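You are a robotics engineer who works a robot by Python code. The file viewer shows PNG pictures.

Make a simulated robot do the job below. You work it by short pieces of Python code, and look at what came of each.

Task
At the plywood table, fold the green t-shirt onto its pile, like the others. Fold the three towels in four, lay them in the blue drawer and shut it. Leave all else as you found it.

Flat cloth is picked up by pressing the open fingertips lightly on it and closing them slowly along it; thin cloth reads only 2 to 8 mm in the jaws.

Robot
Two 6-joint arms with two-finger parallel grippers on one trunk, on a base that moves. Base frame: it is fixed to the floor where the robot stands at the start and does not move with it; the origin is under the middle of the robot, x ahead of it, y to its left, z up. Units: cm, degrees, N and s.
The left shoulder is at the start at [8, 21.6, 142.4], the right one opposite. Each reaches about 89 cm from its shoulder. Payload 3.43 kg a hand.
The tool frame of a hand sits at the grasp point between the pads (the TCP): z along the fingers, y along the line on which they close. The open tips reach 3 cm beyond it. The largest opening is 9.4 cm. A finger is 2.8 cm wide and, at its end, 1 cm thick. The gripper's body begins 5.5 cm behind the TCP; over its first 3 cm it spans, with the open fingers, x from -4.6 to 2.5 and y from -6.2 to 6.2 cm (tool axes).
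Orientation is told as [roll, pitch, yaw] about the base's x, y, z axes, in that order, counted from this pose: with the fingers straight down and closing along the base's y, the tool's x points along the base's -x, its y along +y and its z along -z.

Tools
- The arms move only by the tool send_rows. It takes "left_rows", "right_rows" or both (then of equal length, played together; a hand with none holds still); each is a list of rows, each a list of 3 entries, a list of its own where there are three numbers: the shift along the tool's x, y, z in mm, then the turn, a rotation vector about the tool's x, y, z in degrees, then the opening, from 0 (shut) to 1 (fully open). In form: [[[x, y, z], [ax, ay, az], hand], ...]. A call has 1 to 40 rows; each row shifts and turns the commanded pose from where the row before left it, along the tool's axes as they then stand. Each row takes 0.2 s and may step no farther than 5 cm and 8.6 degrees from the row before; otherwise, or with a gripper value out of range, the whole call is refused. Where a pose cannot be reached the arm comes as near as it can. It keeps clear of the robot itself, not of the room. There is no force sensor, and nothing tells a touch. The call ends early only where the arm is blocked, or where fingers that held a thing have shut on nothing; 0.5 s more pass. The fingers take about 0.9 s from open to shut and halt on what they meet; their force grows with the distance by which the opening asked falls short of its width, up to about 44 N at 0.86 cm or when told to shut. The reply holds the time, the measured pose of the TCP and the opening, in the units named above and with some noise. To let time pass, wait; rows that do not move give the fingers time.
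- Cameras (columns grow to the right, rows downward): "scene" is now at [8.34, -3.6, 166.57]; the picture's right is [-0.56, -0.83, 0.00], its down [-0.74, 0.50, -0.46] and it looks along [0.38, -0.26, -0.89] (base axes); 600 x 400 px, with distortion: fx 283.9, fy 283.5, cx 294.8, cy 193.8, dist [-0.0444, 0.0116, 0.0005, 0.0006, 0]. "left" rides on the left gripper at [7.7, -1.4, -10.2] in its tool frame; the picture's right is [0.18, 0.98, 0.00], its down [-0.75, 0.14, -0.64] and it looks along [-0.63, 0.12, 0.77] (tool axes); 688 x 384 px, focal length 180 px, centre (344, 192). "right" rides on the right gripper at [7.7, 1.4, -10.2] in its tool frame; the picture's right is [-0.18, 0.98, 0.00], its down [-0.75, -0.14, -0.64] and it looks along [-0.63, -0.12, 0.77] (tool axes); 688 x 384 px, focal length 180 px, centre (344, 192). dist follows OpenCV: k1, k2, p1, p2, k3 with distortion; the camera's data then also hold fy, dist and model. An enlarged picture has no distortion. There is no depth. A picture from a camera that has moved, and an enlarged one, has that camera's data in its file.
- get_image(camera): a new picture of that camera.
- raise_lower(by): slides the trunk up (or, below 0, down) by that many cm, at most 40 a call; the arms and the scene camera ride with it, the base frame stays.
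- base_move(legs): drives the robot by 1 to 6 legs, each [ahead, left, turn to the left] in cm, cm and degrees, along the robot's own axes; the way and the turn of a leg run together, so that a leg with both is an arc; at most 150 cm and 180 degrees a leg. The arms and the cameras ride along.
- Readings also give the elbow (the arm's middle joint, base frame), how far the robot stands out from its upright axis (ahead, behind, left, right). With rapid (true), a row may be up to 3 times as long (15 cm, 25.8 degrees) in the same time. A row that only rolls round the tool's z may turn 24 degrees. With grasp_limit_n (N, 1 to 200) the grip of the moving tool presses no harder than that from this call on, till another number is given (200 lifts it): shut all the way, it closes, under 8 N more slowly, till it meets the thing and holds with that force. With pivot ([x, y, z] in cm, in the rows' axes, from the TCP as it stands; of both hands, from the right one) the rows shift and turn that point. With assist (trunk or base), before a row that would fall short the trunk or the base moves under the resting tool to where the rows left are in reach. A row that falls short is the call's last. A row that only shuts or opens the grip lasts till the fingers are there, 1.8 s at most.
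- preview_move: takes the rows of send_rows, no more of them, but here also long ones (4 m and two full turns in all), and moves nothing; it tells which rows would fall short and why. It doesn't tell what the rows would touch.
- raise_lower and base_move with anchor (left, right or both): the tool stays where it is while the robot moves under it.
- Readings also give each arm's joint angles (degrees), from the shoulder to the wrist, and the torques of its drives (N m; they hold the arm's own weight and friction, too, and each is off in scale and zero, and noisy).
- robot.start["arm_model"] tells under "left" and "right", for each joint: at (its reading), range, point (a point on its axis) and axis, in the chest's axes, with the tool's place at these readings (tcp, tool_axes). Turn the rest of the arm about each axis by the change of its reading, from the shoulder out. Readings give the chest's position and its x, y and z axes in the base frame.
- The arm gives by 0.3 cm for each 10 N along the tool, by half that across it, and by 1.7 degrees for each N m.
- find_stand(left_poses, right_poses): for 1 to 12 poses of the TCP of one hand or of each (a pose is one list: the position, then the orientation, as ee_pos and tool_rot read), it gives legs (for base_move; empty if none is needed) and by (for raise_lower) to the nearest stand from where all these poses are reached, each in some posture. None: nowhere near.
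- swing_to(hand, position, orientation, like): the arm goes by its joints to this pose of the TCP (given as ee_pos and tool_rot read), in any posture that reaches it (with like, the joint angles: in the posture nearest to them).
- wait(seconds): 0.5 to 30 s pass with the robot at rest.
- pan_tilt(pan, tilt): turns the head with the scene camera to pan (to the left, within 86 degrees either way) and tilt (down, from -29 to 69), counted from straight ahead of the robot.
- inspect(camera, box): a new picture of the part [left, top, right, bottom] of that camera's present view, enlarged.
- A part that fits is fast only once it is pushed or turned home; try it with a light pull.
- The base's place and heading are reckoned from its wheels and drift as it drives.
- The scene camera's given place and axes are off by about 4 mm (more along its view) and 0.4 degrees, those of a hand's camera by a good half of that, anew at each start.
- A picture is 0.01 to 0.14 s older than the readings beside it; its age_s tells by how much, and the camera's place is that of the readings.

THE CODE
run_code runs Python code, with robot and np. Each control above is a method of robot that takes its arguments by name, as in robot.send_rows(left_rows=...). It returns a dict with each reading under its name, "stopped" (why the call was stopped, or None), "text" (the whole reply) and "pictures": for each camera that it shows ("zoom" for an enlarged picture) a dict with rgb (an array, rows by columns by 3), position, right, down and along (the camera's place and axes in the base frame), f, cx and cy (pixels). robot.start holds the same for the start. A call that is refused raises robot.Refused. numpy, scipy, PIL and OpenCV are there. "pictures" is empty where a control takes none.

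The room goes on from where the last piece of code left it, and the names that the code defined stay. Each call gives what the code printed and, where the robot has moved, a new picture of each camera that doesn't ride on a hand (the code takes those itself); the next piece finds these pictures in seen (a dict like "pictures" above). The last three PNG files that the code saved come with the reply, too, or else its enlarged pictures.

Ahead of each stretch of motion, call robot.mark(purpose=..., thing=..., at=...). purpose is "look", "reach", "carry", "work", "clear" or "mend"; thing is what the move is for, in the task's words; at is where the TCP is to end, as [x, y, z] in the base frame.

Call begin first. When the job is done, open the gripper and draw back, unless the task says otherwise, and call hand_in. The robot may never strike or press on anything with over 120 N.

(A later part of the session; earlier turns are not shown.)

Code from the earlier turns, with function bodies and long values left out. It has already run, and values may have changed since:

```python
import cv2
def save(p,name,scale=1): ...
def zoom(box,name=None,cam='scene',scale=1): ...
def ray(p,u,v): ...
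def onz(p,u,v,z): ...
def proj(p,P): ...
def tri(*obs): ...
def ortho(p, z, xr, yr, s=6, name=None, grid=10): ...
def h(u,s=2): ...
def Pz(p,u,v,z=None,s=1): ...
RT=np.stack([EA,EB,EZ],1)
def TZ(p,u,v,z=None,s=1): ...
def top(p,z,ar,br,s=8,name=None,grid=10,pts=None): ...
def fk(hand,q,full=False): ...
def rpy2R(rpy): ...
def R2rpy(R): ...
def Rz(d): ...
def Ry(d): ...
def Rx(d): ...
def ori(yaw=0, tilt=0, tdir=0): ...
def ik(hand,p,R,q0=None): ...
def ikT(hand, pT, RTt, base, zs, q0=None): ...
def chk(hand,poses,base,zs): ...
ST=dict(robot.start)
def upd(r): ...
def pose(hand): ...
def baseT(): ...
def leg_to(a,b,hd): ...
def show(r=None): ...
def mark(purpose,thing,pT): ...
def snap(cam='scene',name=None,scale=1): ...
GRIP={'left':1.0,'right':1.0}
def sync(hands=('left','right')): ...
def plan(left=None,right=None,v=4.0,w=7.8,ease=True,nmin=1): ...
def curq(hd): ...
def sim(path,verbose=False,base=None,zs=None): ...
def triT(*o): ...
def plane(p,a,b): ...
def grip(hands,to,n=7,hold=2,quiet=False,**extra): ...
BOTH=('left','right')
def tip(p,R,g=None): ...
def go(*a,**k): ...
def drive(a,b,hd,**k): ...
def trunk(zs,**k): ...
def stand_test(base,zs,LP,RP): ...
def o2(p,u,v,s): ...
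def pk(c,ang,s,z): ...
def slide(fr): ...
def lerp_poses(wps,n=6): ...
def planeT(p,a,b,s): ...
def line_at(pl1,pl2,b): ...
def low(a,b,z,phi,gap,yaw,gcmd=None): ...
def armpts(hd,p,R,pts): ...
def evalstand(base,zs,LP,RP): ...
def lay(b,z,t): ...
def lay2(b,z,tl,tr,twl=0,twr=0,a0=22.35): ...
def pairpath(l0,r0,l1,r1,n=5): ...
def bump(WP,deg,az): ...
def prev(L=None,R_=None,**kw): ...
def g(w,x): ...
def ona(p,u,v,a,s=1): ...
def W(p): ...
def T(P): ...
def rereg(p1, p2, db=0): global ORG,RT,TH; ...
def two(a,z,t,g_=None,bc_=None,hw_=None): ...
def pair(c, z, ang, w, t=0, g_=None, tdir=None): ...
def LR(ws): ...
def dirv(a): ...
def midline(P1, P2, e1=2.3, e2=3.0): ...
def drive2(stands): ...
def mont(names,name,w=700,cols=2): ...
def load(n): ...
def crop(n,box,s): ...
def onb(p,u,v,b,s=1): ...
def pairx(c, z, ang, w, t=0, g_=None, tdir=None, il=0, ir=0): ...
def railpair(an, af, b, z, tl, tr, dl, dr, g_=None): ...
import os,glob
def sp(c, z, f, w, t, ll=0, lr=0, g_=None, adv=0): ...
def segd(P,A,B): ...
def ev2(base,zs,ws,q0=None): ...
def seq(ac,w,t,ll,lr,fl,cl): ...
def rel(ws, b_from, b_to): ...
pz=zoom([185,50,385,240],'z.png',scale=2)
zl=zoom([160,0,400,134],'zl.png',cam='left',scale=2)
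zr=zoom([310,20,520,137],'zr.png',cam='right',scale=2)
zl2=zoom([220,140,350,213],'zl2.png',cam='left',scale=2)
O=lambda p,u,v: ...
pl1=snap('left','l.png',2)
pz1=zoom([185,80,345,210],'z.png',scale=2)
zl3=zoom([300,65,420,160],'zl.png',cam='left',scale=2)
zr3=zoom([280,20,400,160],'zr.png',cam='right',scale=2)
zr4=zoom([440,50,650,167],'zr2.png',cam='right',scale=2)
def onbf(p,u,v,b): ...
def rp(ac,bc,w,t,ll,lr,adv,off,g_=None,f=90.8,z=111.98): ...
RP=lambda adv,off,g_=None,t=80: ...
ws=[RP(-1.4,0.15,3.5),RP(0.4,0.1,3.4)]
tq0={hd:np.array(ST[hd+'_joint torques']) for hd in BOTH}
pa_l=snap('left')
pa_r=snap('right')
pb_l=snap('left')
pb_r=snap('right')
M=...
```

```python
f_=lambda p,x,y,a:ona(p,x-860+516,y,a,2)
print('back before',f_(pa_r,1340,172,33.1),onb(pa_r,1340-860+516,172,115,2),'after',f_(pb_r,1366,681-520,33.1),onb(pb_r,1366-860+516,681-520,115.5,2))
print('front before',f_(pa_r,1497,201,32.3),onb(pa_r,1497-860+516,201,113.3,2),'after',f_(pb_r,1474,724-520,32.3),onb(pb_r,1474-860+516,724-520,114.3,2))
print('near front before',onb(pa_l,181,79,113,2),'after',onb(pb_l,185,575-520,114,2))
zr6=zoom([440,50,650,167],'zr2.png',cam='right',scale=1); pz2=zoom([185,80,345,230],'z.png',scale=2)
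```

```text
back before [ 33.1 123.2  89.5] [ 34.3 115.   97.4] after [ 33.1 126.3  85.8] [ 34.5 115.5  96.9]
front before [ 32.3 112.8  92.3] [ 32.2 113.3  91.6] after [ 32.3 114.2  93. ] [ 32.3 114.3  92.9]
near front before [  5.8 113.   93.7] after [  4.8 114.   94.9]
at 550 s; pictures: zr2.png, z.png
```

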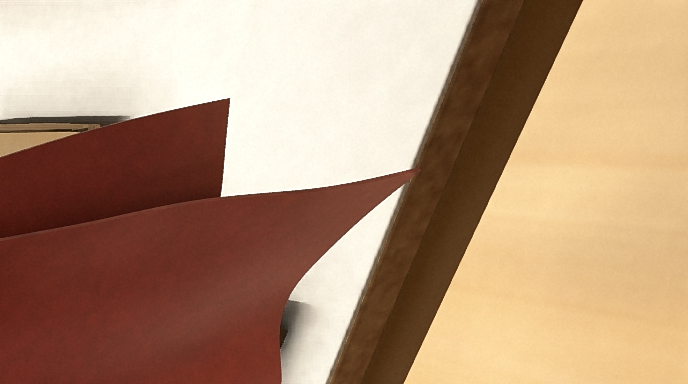

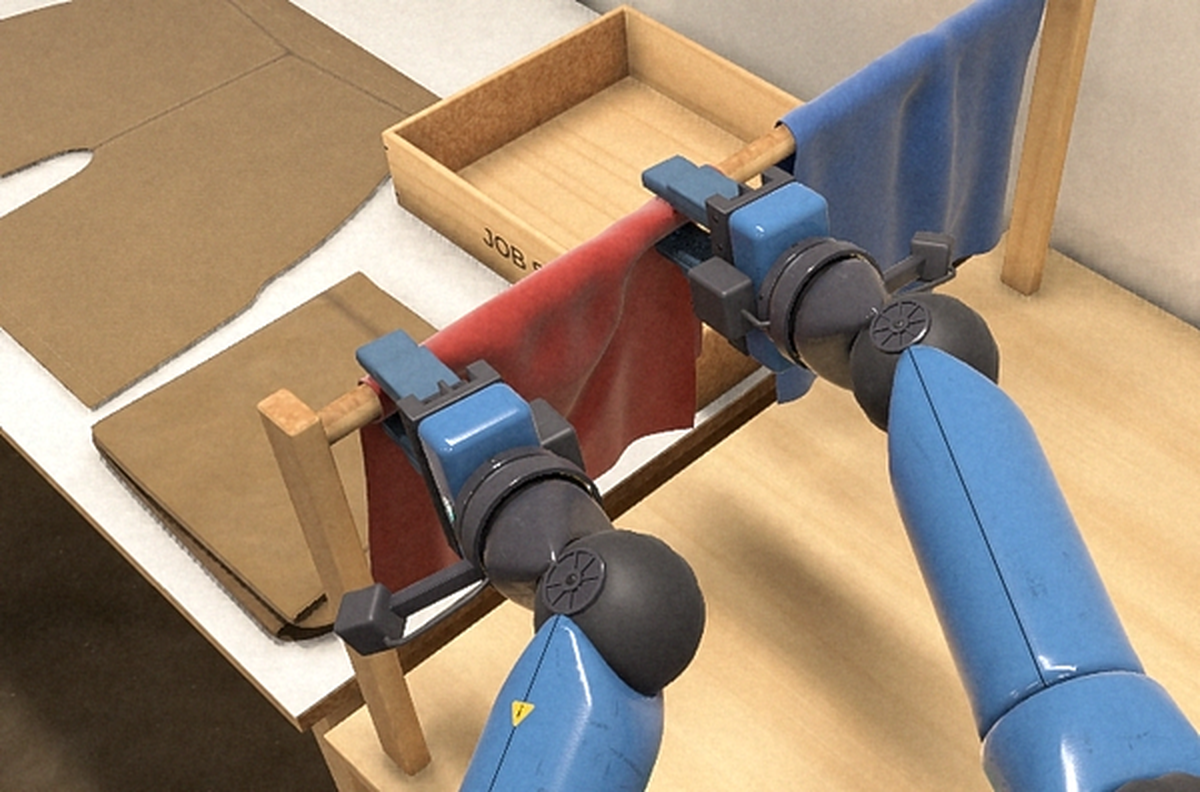

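```python
pz3=zoom([262,125,312,175],'z.png',scale=2)
print('back',triT((zr6,230,98),O(pz2,701,343)),'front',triT((zr6,417,170),O(pz2,693,427)))
print('ref front (before)',triT(O(zr4,1223,253),O(pz1,741,529)))
```

```text
back (array([ 34.45, 116.77,  95.89]), [0.14, 0.14]) front (array([ 31.83, 115.4 ,  90.77]), [0.16, 0.16])
ref front (before) (array([ 32.07, 112.83,  89.28]), [0.25, 0.25])
at 550 s; pictures: z.png
```

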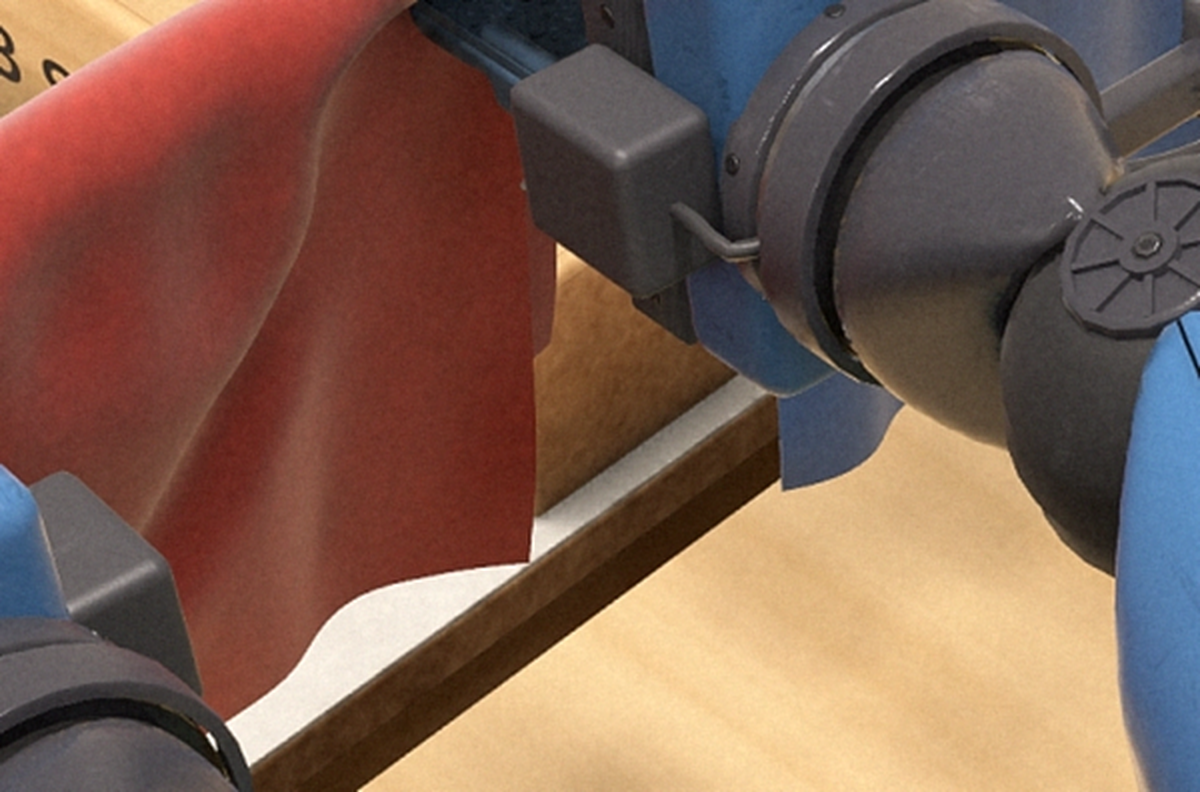

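```python
print('back',triT((zr6,230,98),O(pz3,548,345)),'front',triT((zr6,417,170),O(pz3,528,562)))
fs=sorted(glob.glob('pics/*zoom.png'),key=lambda s:int(s[5:].split('_')[0]))[-8:]; print(fs)
for f in fs: d=load(f[5:-4]); print(f,T(d['position']).round(1),d['f'])
```

```text
back (array([ 34.32, 116.99,  95.08]), [0.26, 0.26]) front (array([ 31.84, 115.37,  90.75]), [0.2, 0.2])
['pics/792_zoom.png', 'pics/797_zoom.png', 'pics/798_zoom.png', 'pics/806_zoom.png', 'pics/807_zoom.png', 'pics/809_zoom.png', 'pics/810_zoom.png', 'pics/811_zoom.png']
pics/792_zoom.png [ 38.2  97.4 111.4] 590.3
pics/797_zoom.png [  0.2 101.7 111.8] 691.8
pics/798_zoom.png [ 36.6  99.5 112.4] 691.8
pics/806_zoom.png [  0.2 102.9 111.5] 691.8
pics/807_zoom.png [ 36.5 100.7 112.2] 691.8
pics/809_zoom.png [ 36.5 100.7 112.2] 590.3
pics/810_zoom.png [-19.   59.7 166.5] 738.3
pics/811_zoom.png [-19.   59.7 166.5] 2231.5
at 550 s; pictures: none, as the robot has not moved
```

```python
def enh(n):
    g=load(n)['rgb'].astype(np.float32)[...,0]; g=cv2.GaussianBlur(g,(0,0),1.5); b=cv2.GaussianBlur(g,(0,0),10); return np.clip(128+(g/(b+1)-1)*2500,0,255).astype(np.uint8)
M=np.vstack([np.hstack([enh('797_zoom'),enh('798_zoom')]),np.hstack([enh('806_zoom'),enh('807_zoom')])]); save(M,'m.png',1.25)
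mont(['797_zoom','798_zoom','806_zoom','807_zoom'],'m2.png',w=860)
```

```text
at 550 s; pictures: m.png, m2.png
```

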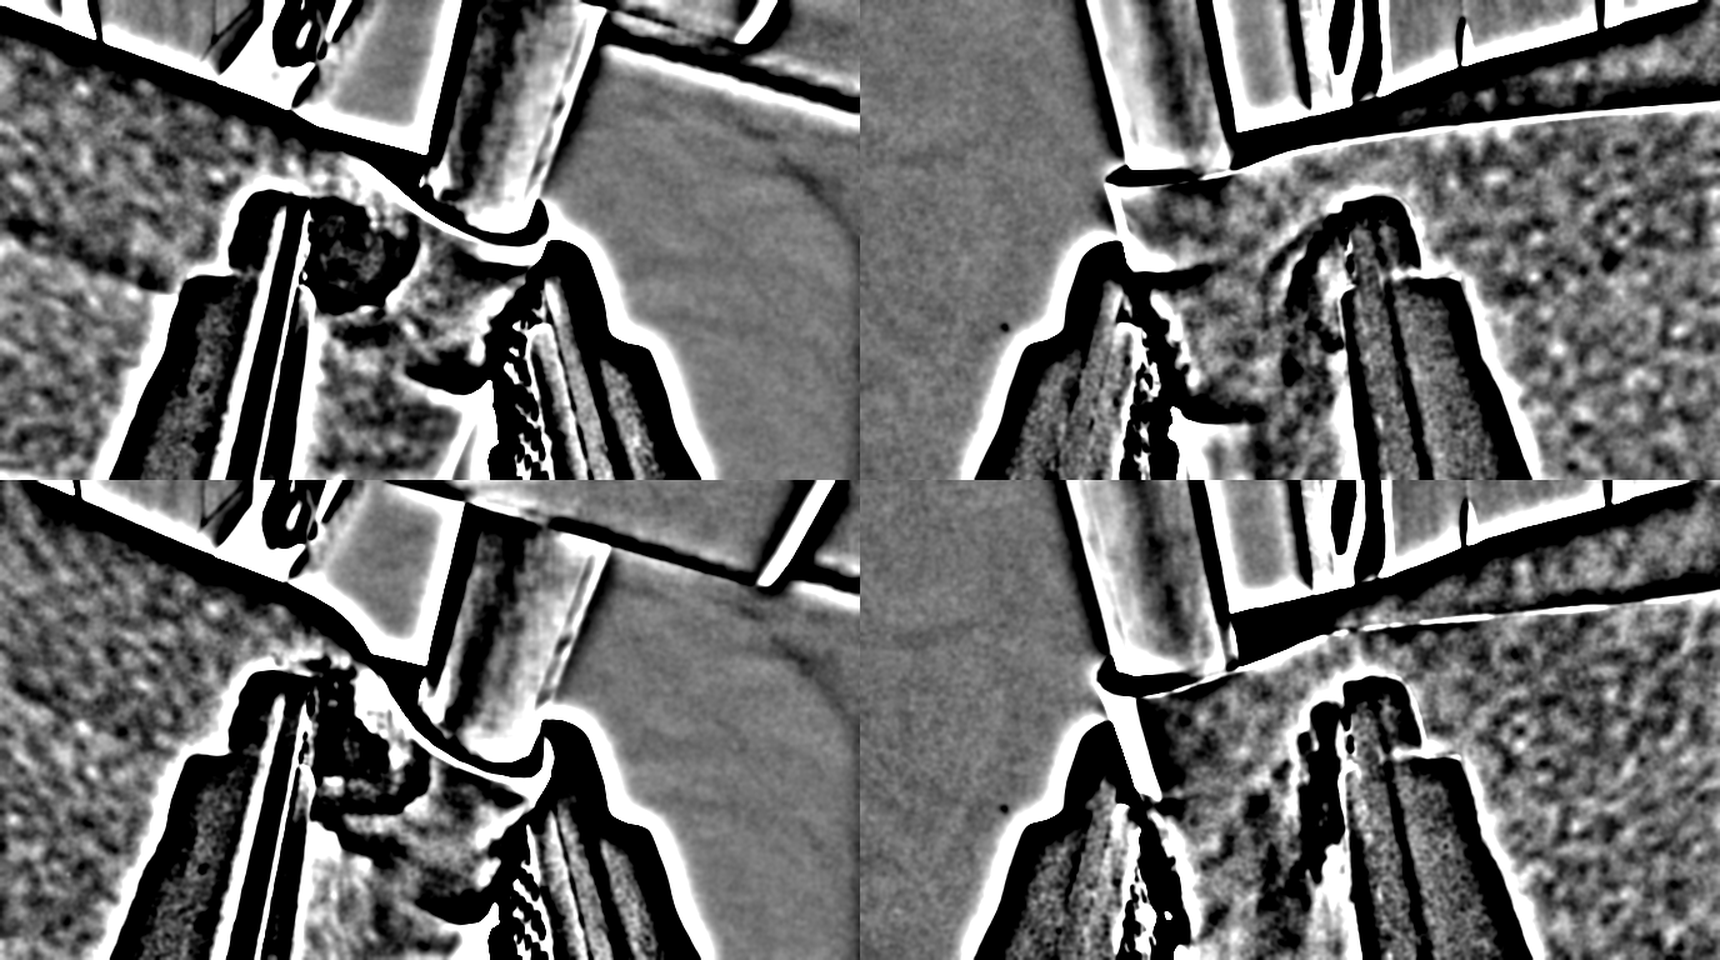

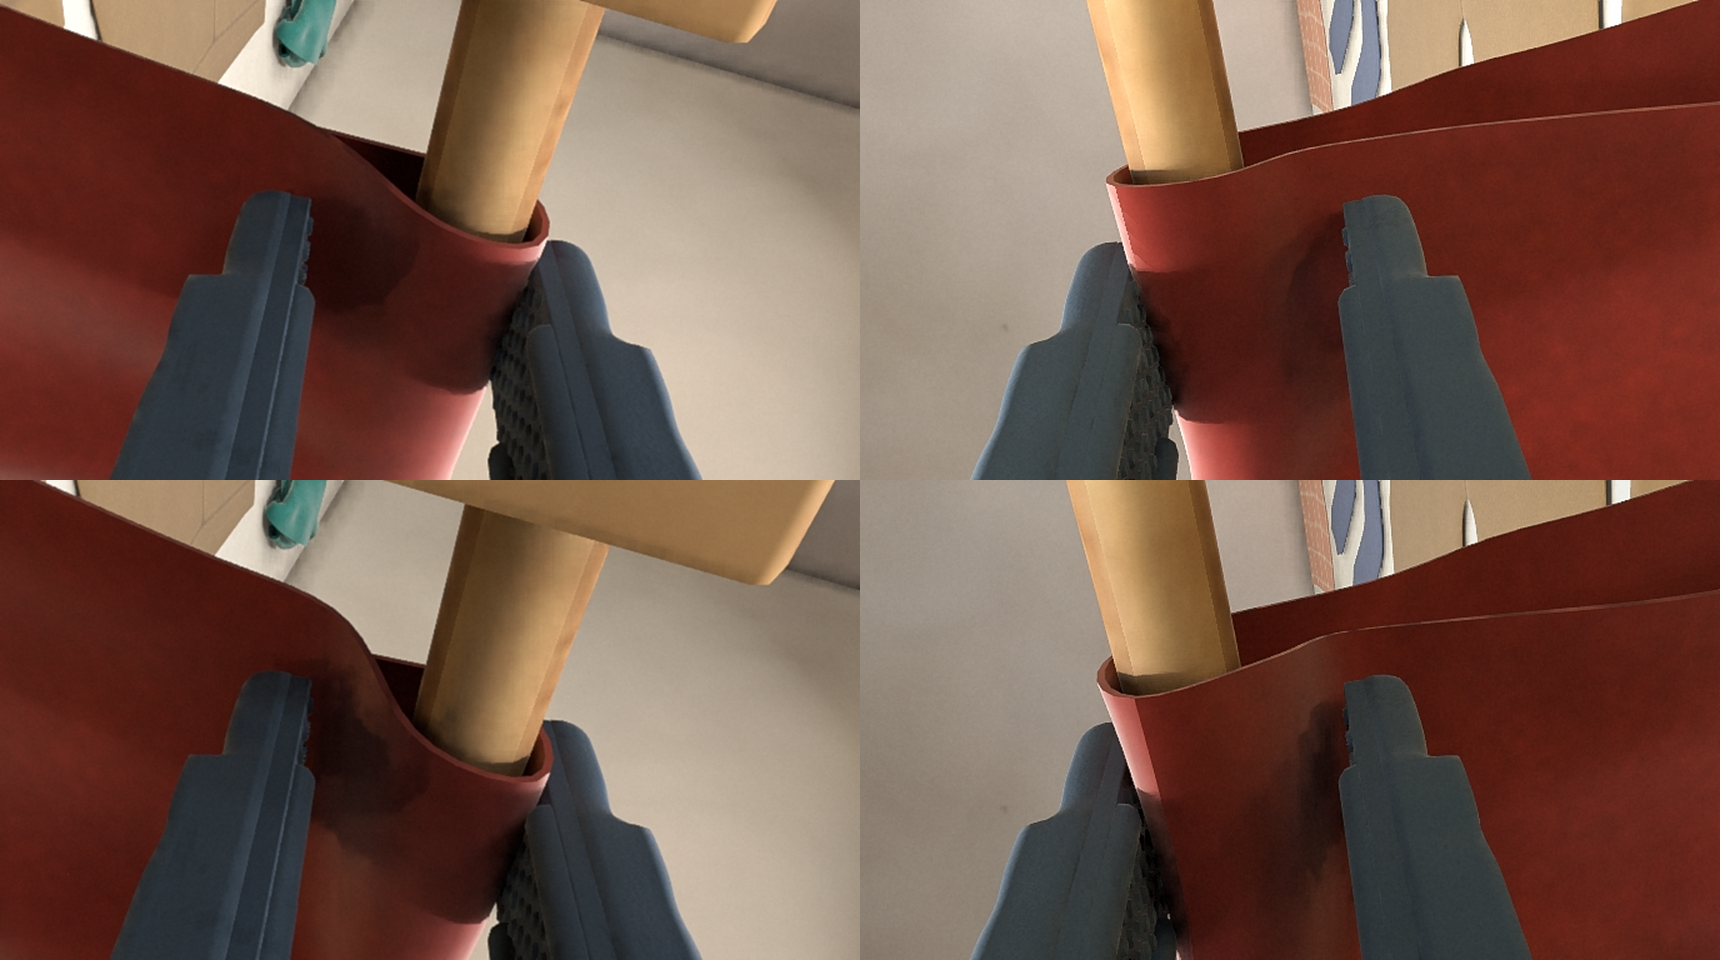

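```python
ws=[RP(1.9,-0.3),RP(2.55,0.2),RP(2.55,0.72)]
print(ev2(baseT(),141,ws)[:4])
go(*LR(ws),v=0.5)
print({hd:(np.array(ST[hd+'_joint torques'])-tq0[hd]).round(2) for hd in BOTH})
zoom([280,100,420,200],'zl.png',cam='left',scale=1); zoom([280,100,420,200],'zr.png',cam='right',scale=1)
pa_l=snap('left'); pa_r=snap('right'); save(np.hstack([pa_l['rgb'][:260,:430],pa_r['rgb'][:260,258:]]),'m.png',2)
```

```text
(np.float64(0.0), np.float64(8.5), np.float64(2.6), np.float64(13.0))
left at [  9.57 112.92 112.63] off [-0.07 -0.13 -0.13] rot off 0.2 gap 3.42 tq [0.75, 18.35, 0.67, 8.41, -1.5, 0.98, 0.13]
right at [ 30.6  113.17 112.6 ] off [-0.09 -0.17 -0.16] rot off 0.2 gap 3.42 tq [-0.1, 29.06, 0.22, 15.34, 0.8, 1.7, 0.0]
{'left': array([ 0.2 ,  2.98,  0.02,  1.22, -0.49,  0.4 ,  0.03]), 'right': array([-0.23,  6.84, -0.07,  4.22,  0.5 ,  0.8 ,  0.03])}
at 552 s; pictures: scene, zl.png, zr.png, m.png
```

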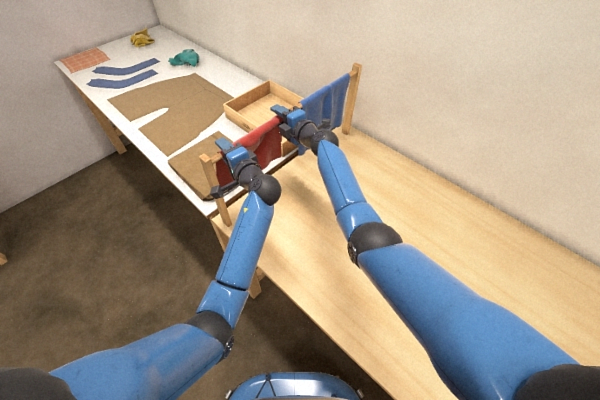

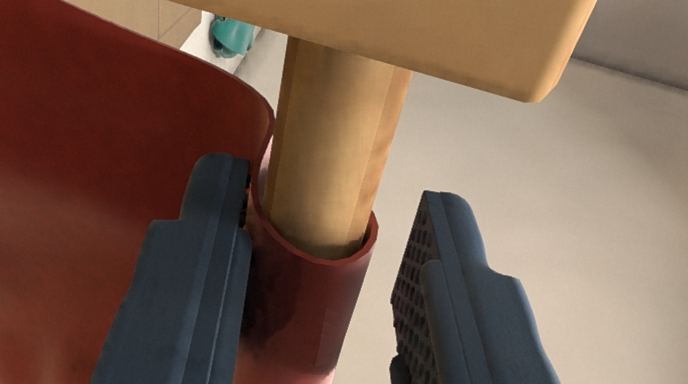

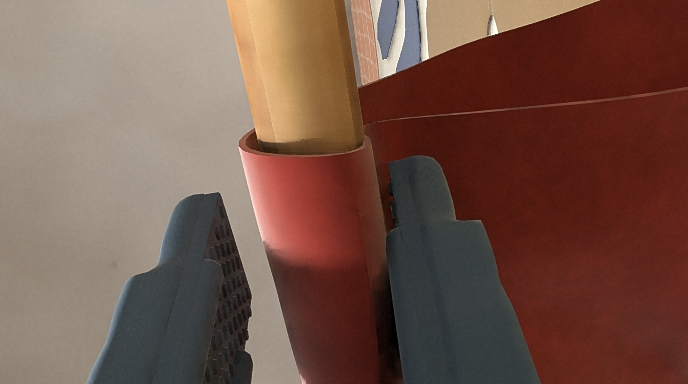

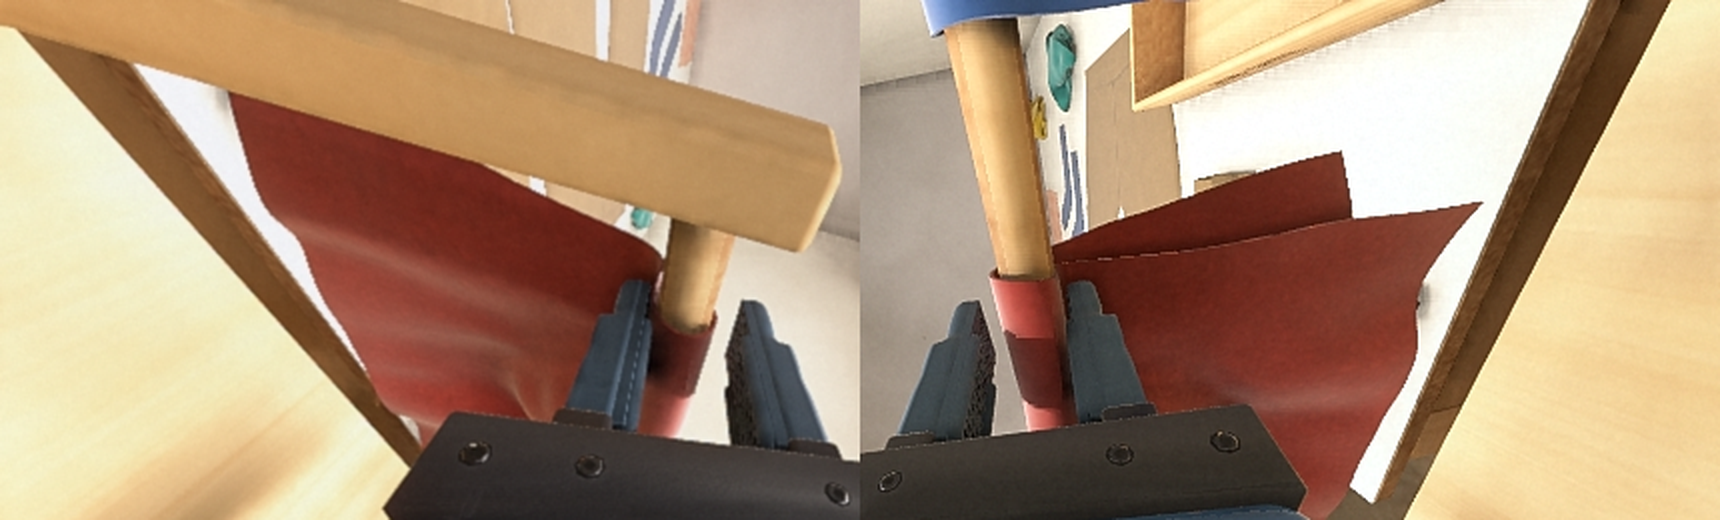

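```python
zb=zoom([262,125,312,175]); zr7=zoom([440,50,650,167],cam='right')
go(*LR([RP(0.6,0.70)]),v=0.35)
print({hd:(np.array(ST[hd+'_joint torques'])-tq0[hd]).round(2) for hd in BOTH})
a1=zoom([280,100,420,200],cam='left'); a2=zoom([280,100,420,200],cam='right'); save(np.hstack([a1['rgb'],a2['rgb']]),'zl.png',1.25)
pb_l=snap('left'); pb_r=snap('right'); save(np.hstack([pb_l['rgb'][:260,:430],pb_r['rgb'][:260,258:]]),'m.png',2)
zc=zoom([262,125,312,175]); zr8=zoom([440,50,650,167],cam='right')
save(np.vstack([np.hstack([zb['rgb'][:384],zr7['rgb']]),np.hstack([zc['rgb'][:384],zr8['rgb']])]),'m2.png',1)
```

```text
left at [  9.51 111.05 113.08] off [-0.15 -0.08  0.  ] rot off 0.2 gap 3.4 tq [0.78, 16.61, 0.61, 8.27, -1.35, 0.71, 0.03]
right at [ 30.69 111.39 113.07] off [-0.02 -0.03 -0.01] rot off 0.3 gap 3.42 tq [0.8, 27.2, 0.22, 15.04, 0.62, 2.05, -0.1]
{'left': array([ 0.23,  1.24, -0.04,  1.08, -0.34,  0.13, -0.07]), 'right': array([ 0.67,  4.98, -0.07,  3.92,  0.32,  1.15, -0.07])}
at 555 s; pictures: scene, zl.png, m.png, m2.png
```

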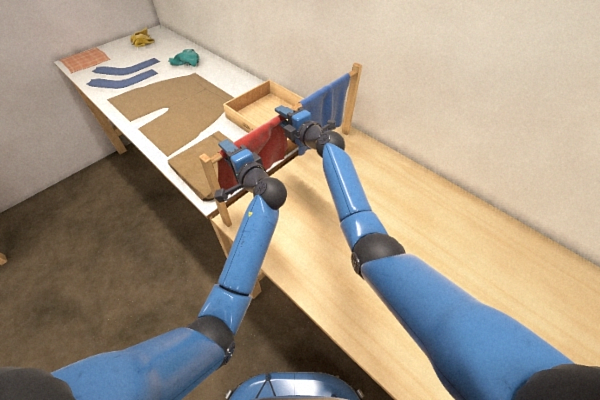

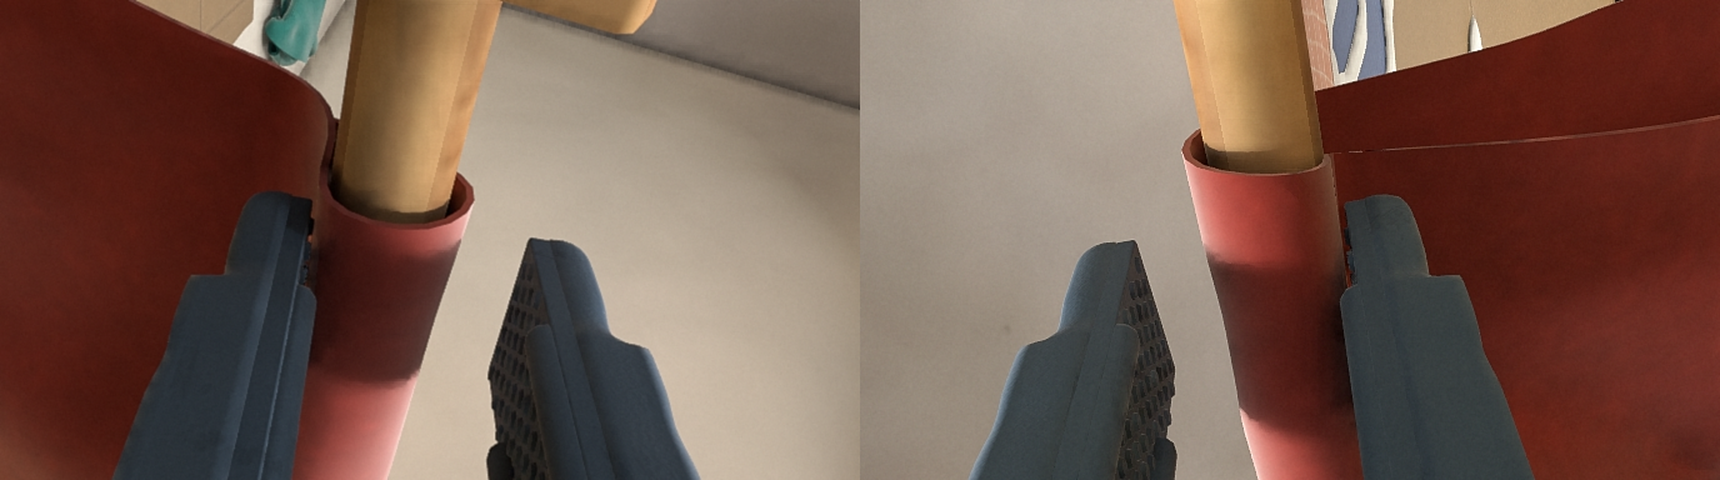

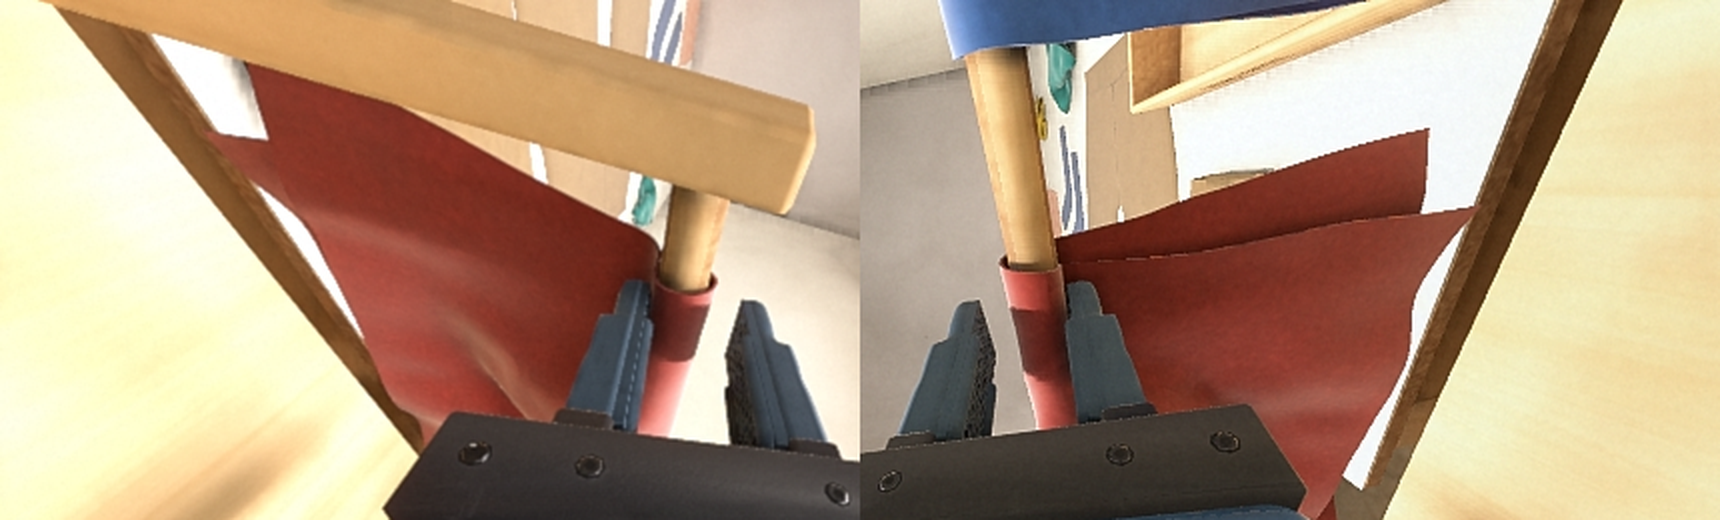

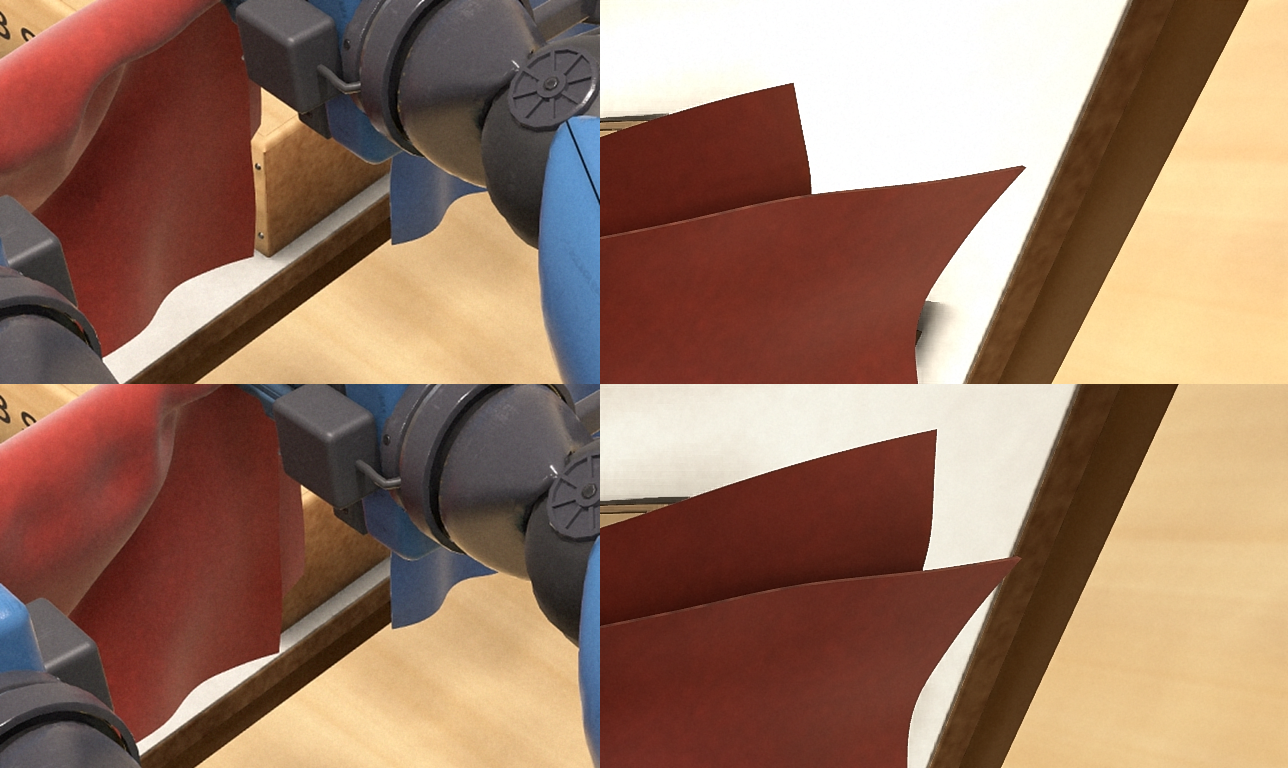

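```python
B=triT((zr8,337,46),(zc,303,189)); F=triT((zr8,418,173),(zc,279,268)); print('back',B,'front',F)
print('prev back',triT((zr7,193,83),(zb,260,127)),'front',triT((zr7,425,167),(zb,254,256)))
print('len back',3.4+112-B[0][2],'len front',1.8+0.6+110.7-F[0][2])
zl5=zoom([60,10,240,110],'zl.png',cam='left',scale=1); zn=zoom([215,160,275,220],'z.png',scale=1.5)
```

```text
back (array([ 35.14, 115.96,  94.02]), [0.19, 0.19]) front (array([ 31.86, 114.37,  92.27]), [0.2, 0.2])
prev back (array([ 34.84, 118.41,  96.69]), [0.32, 0.32]) front (array([ 31.95, 116.13,  91.74]), [0.2, 0.2])
len back 21.38000000000001 len front 20.830000000000013
at 555 s; pictures: zl.png, z.png
```

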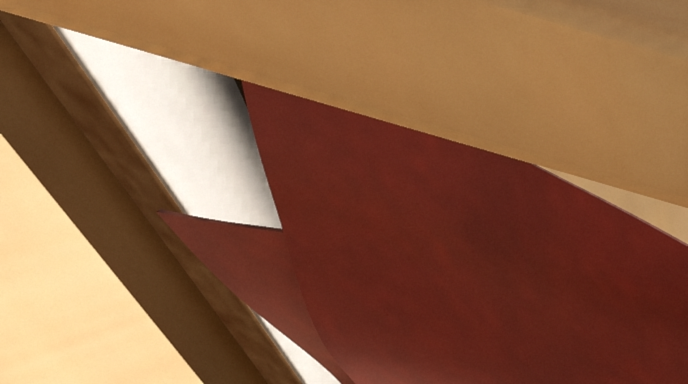

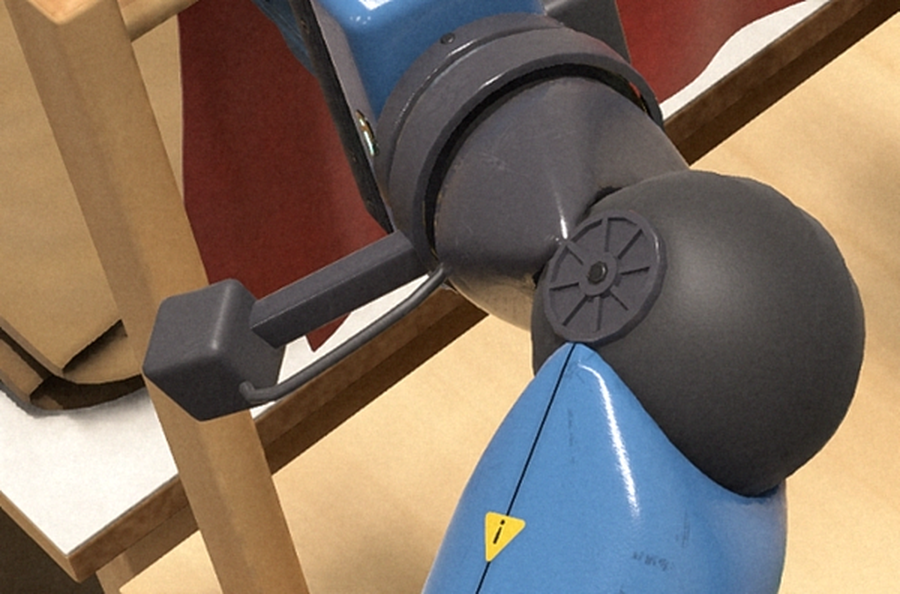

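```python
print(triT((zl5,160,211),(zn,318/1.5,350/1.5)))
for b in (112,113,114,115,116): print(b,onb(zl5,245,80,b),onb(zl5,282,228,b),onb(zl5,160,211,b),onb(zl5,538,165,b))
zl6=zoom([60,10,360,230],cam='left'); g=(np.clip(zl6['rgb'].astype(float)/255,0,1)**0.55*255).astype(np.uint8); save(g,'zl.png',2)
zs_=zoom([205,110,305,215]); save((np.clip(zs_['rgb'].astype(float)/255,0,1)**0.7*255).astype(np.uint8),'z.png',2)
```

```text
(array([  7.83, 114.53,  92.57]), [0.15, 0.15])
112 [  4.1 112.  100. ] [  6.  112.   99.1] [  6.4 112.   96.9] [  4.1 112.  104.1]
113 [  4.5 113.   98.7] [  6.6 113.   97.6] [  7.  113.   95.2] [  4.5 113.  103.1]
114 [  4.9 114.   97.3] [  7.2 114.   96.2] [  7.6 114.   93.5] [  4.9 114.  102.2]
115 [  5.3 115.   96. ] [  7.8 115.   94.8] [  8.2 115.   91.9] [  5.3 115.  101.3]
116 [  5.7 116.   94.6] [  8.4 116.   93.4] [  8.9 116.   90.2] [  5.7 116.  100.4]
at 555 s; pictures: zl.png, z.png
```

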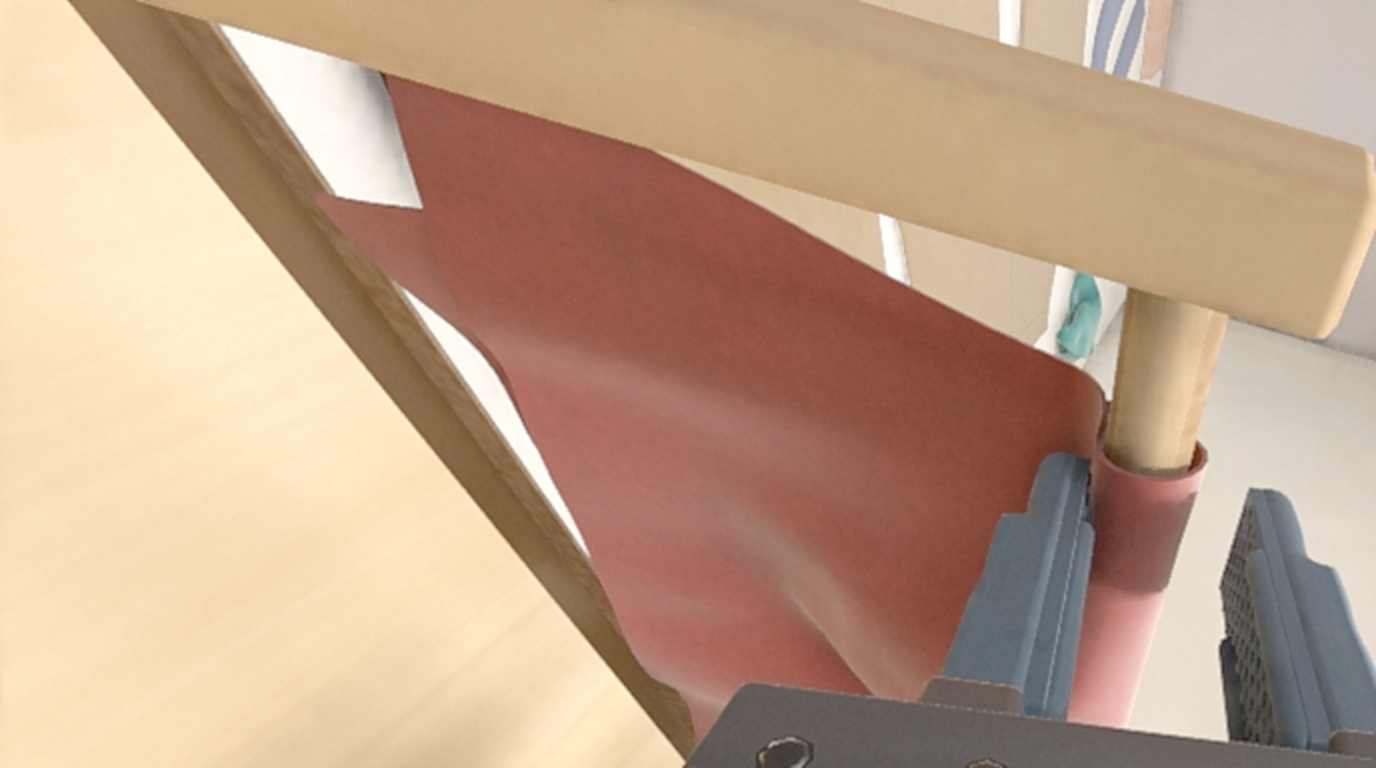

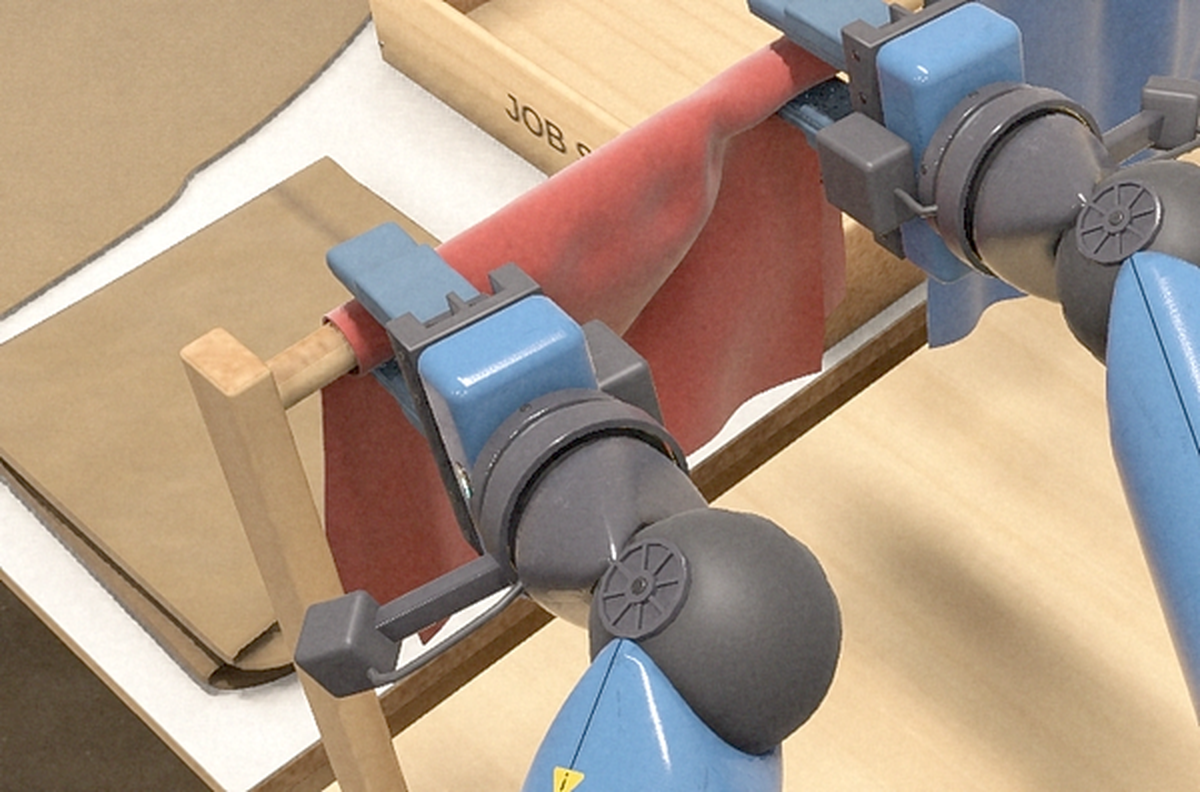

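```python
go([RP(2.35,0.78)[0]],[RP(0.9,0.70)[1]],v=0.35)
print({hd:(np.array(ST[hd+'_joint torques'])-tq0[hd]).round(2) for hd in BOTH})
def gam(p,g=0.6): return (np.clip(p['rgb'].astype(float)/255,0,1)**g*255).astype(np.uint8)
zl6=zoom([60,10,360,230],cam='left'); save(gam(zl6),'zl.png',2)
zs_=zoom([205,110,305,215]); save(gam(zs_,0.7),'z.png',2)
zr8=zoom([320,50,650,234],cam='right'); save(gam(zr8,0.8),'zr.png',1.5)
```

```text
left at [  9.53 112.56 112.81] off [-0.1  -0.3  -0.04] rot off 0.2 gap 3.48 tq [2.97, 20.67, 0.63, 9.51, -2.3, 1.29, 0.06]
right at [ 30.77 111.53 113.04] off [ 0.06 -0.17  0.01] rot off 0.3 gap 3.42 tq [-0.62, 27.22, 0.2, 14.64, 0.68, 1.78, -0.1]
{'left': array([ 2.42,  5.3 , -0.02,  2.32, -1.29,  0.71, -0.04]), 'right': array([-0.75,  5.  , -0.09,  3.52,  0.38,  0.88, -0.07])}
at 557 s; pictures: scene, zl.png, z.png, zr.png
```

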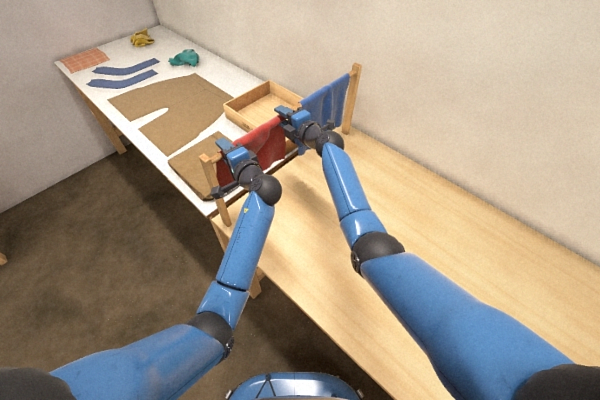

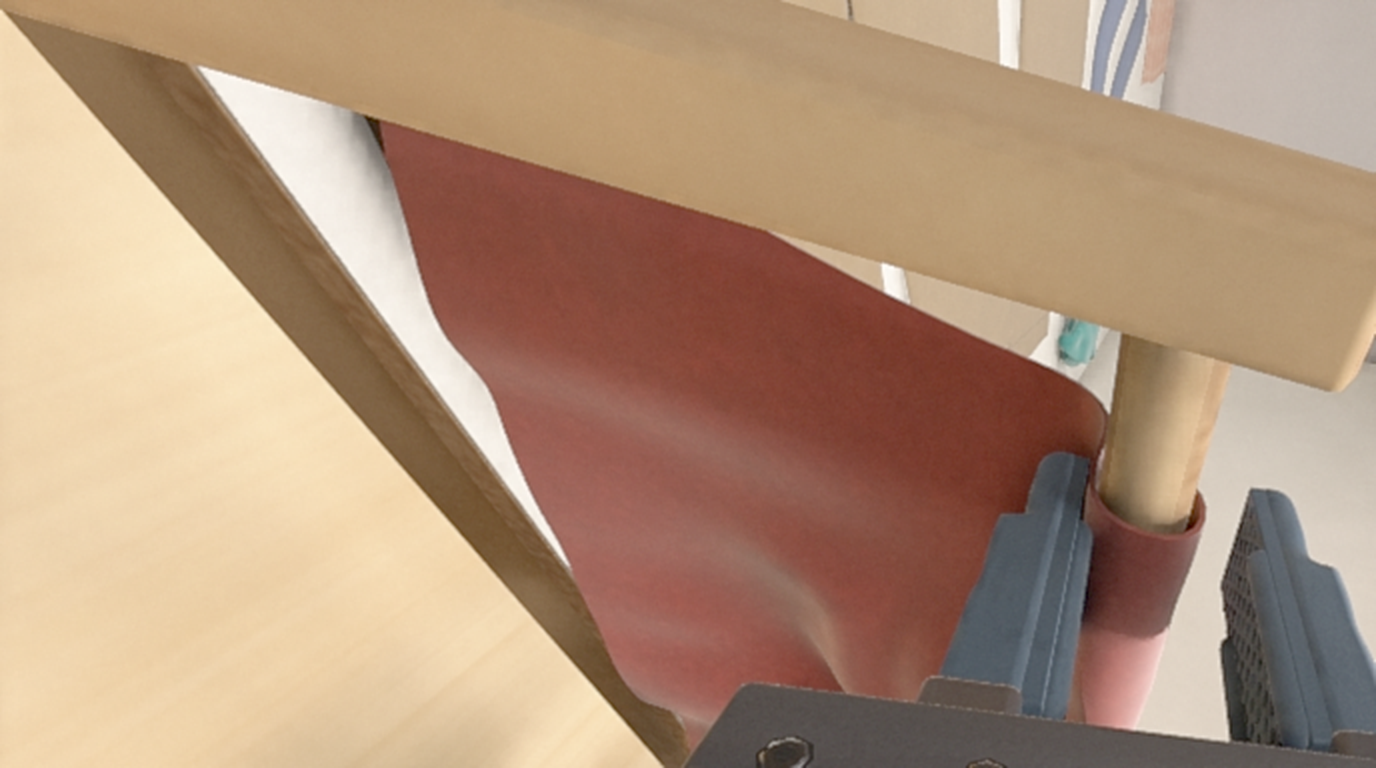

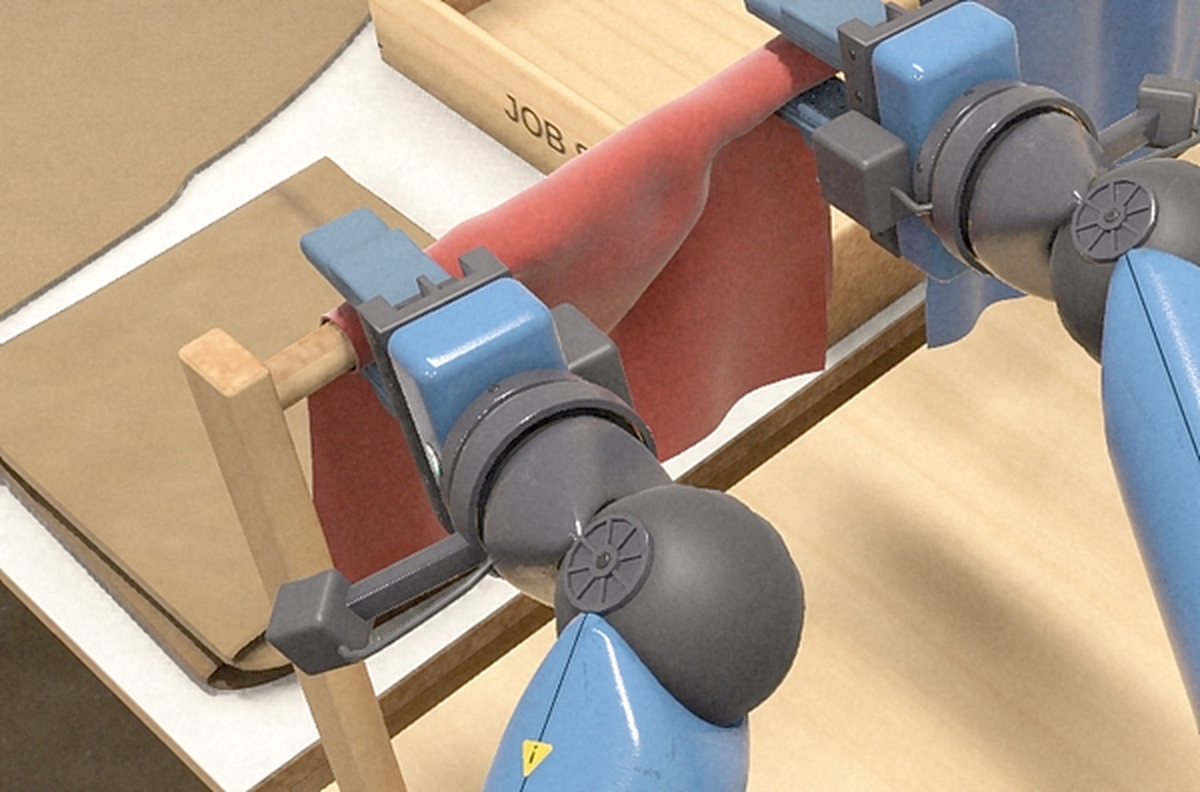

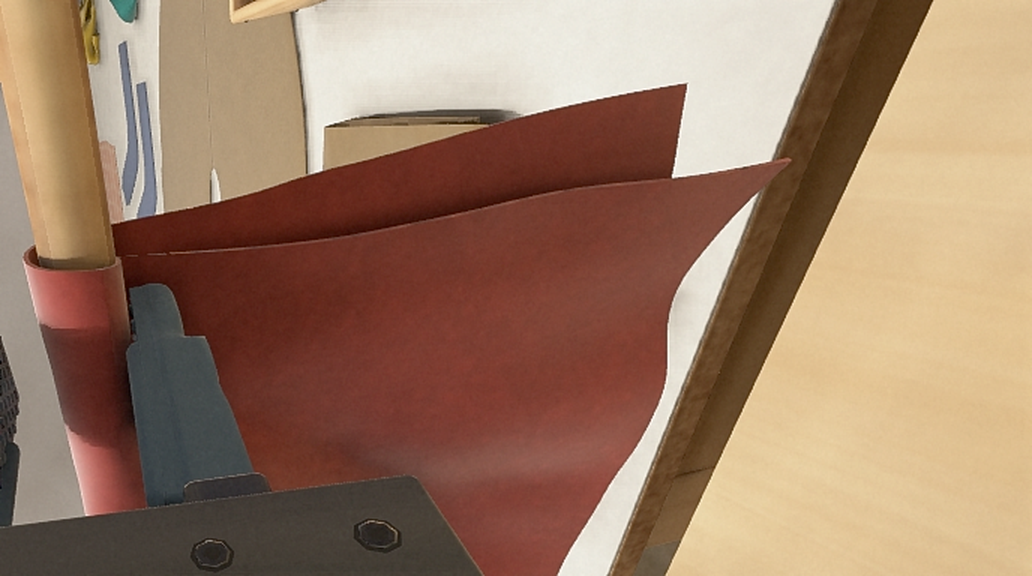

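```python
mark('reach','red towel',(9.6,112.6,112.1))
for hd in BOTH: GRIP[hd]=0.0
go([RP(2.25,0.0,0)[0]],[RP(0.85,0.0,0)[1]],nmin=8,extra={'grasp_limit_n':8})
print({hd:(np.array(ST[hd+'_joint torques'])-tq0[hd]).round(2) for hd in BOTH})
def both_zoom(name,box=[280,100,420,200],s=1.25,g=0.75):
    a1=zoom(box,cam='left'); a2=zoom([688-box[2],box[1],688-box[0],box[3]],cam='right'); save(np.hstack([gam(a1,g),gam(a2,g)]),name,s); return a1,a2
both_zoom('zl.png',[275,100,415,200]);
```

```text
left at [  9.55 112.53 112.19] off [-0.09 -0.11  0.09] rot off 0.5 gap 2.23 tq [2.49, 19.91, 0.59, 9.37, -2.28, 1.11, 0.07]
right at [ 30.76 111.44 112.38] off [ 0.06 -0.09  0.03] rot off 0.5 gap 2.05 tq [-0.94, 28.1, 0.25, 13.92, 0.76, 1.81, -0.17]
{'left': array([ 1.94,  4.54, -0.06,  2.18, -1.27,  0.53, -0.03]), 'right': array([-1.07,  5.88, -0.04,  2.8 ,  0.46,  0.91, -0.14])}
at 564 s; pictures: scene, zl.png
```

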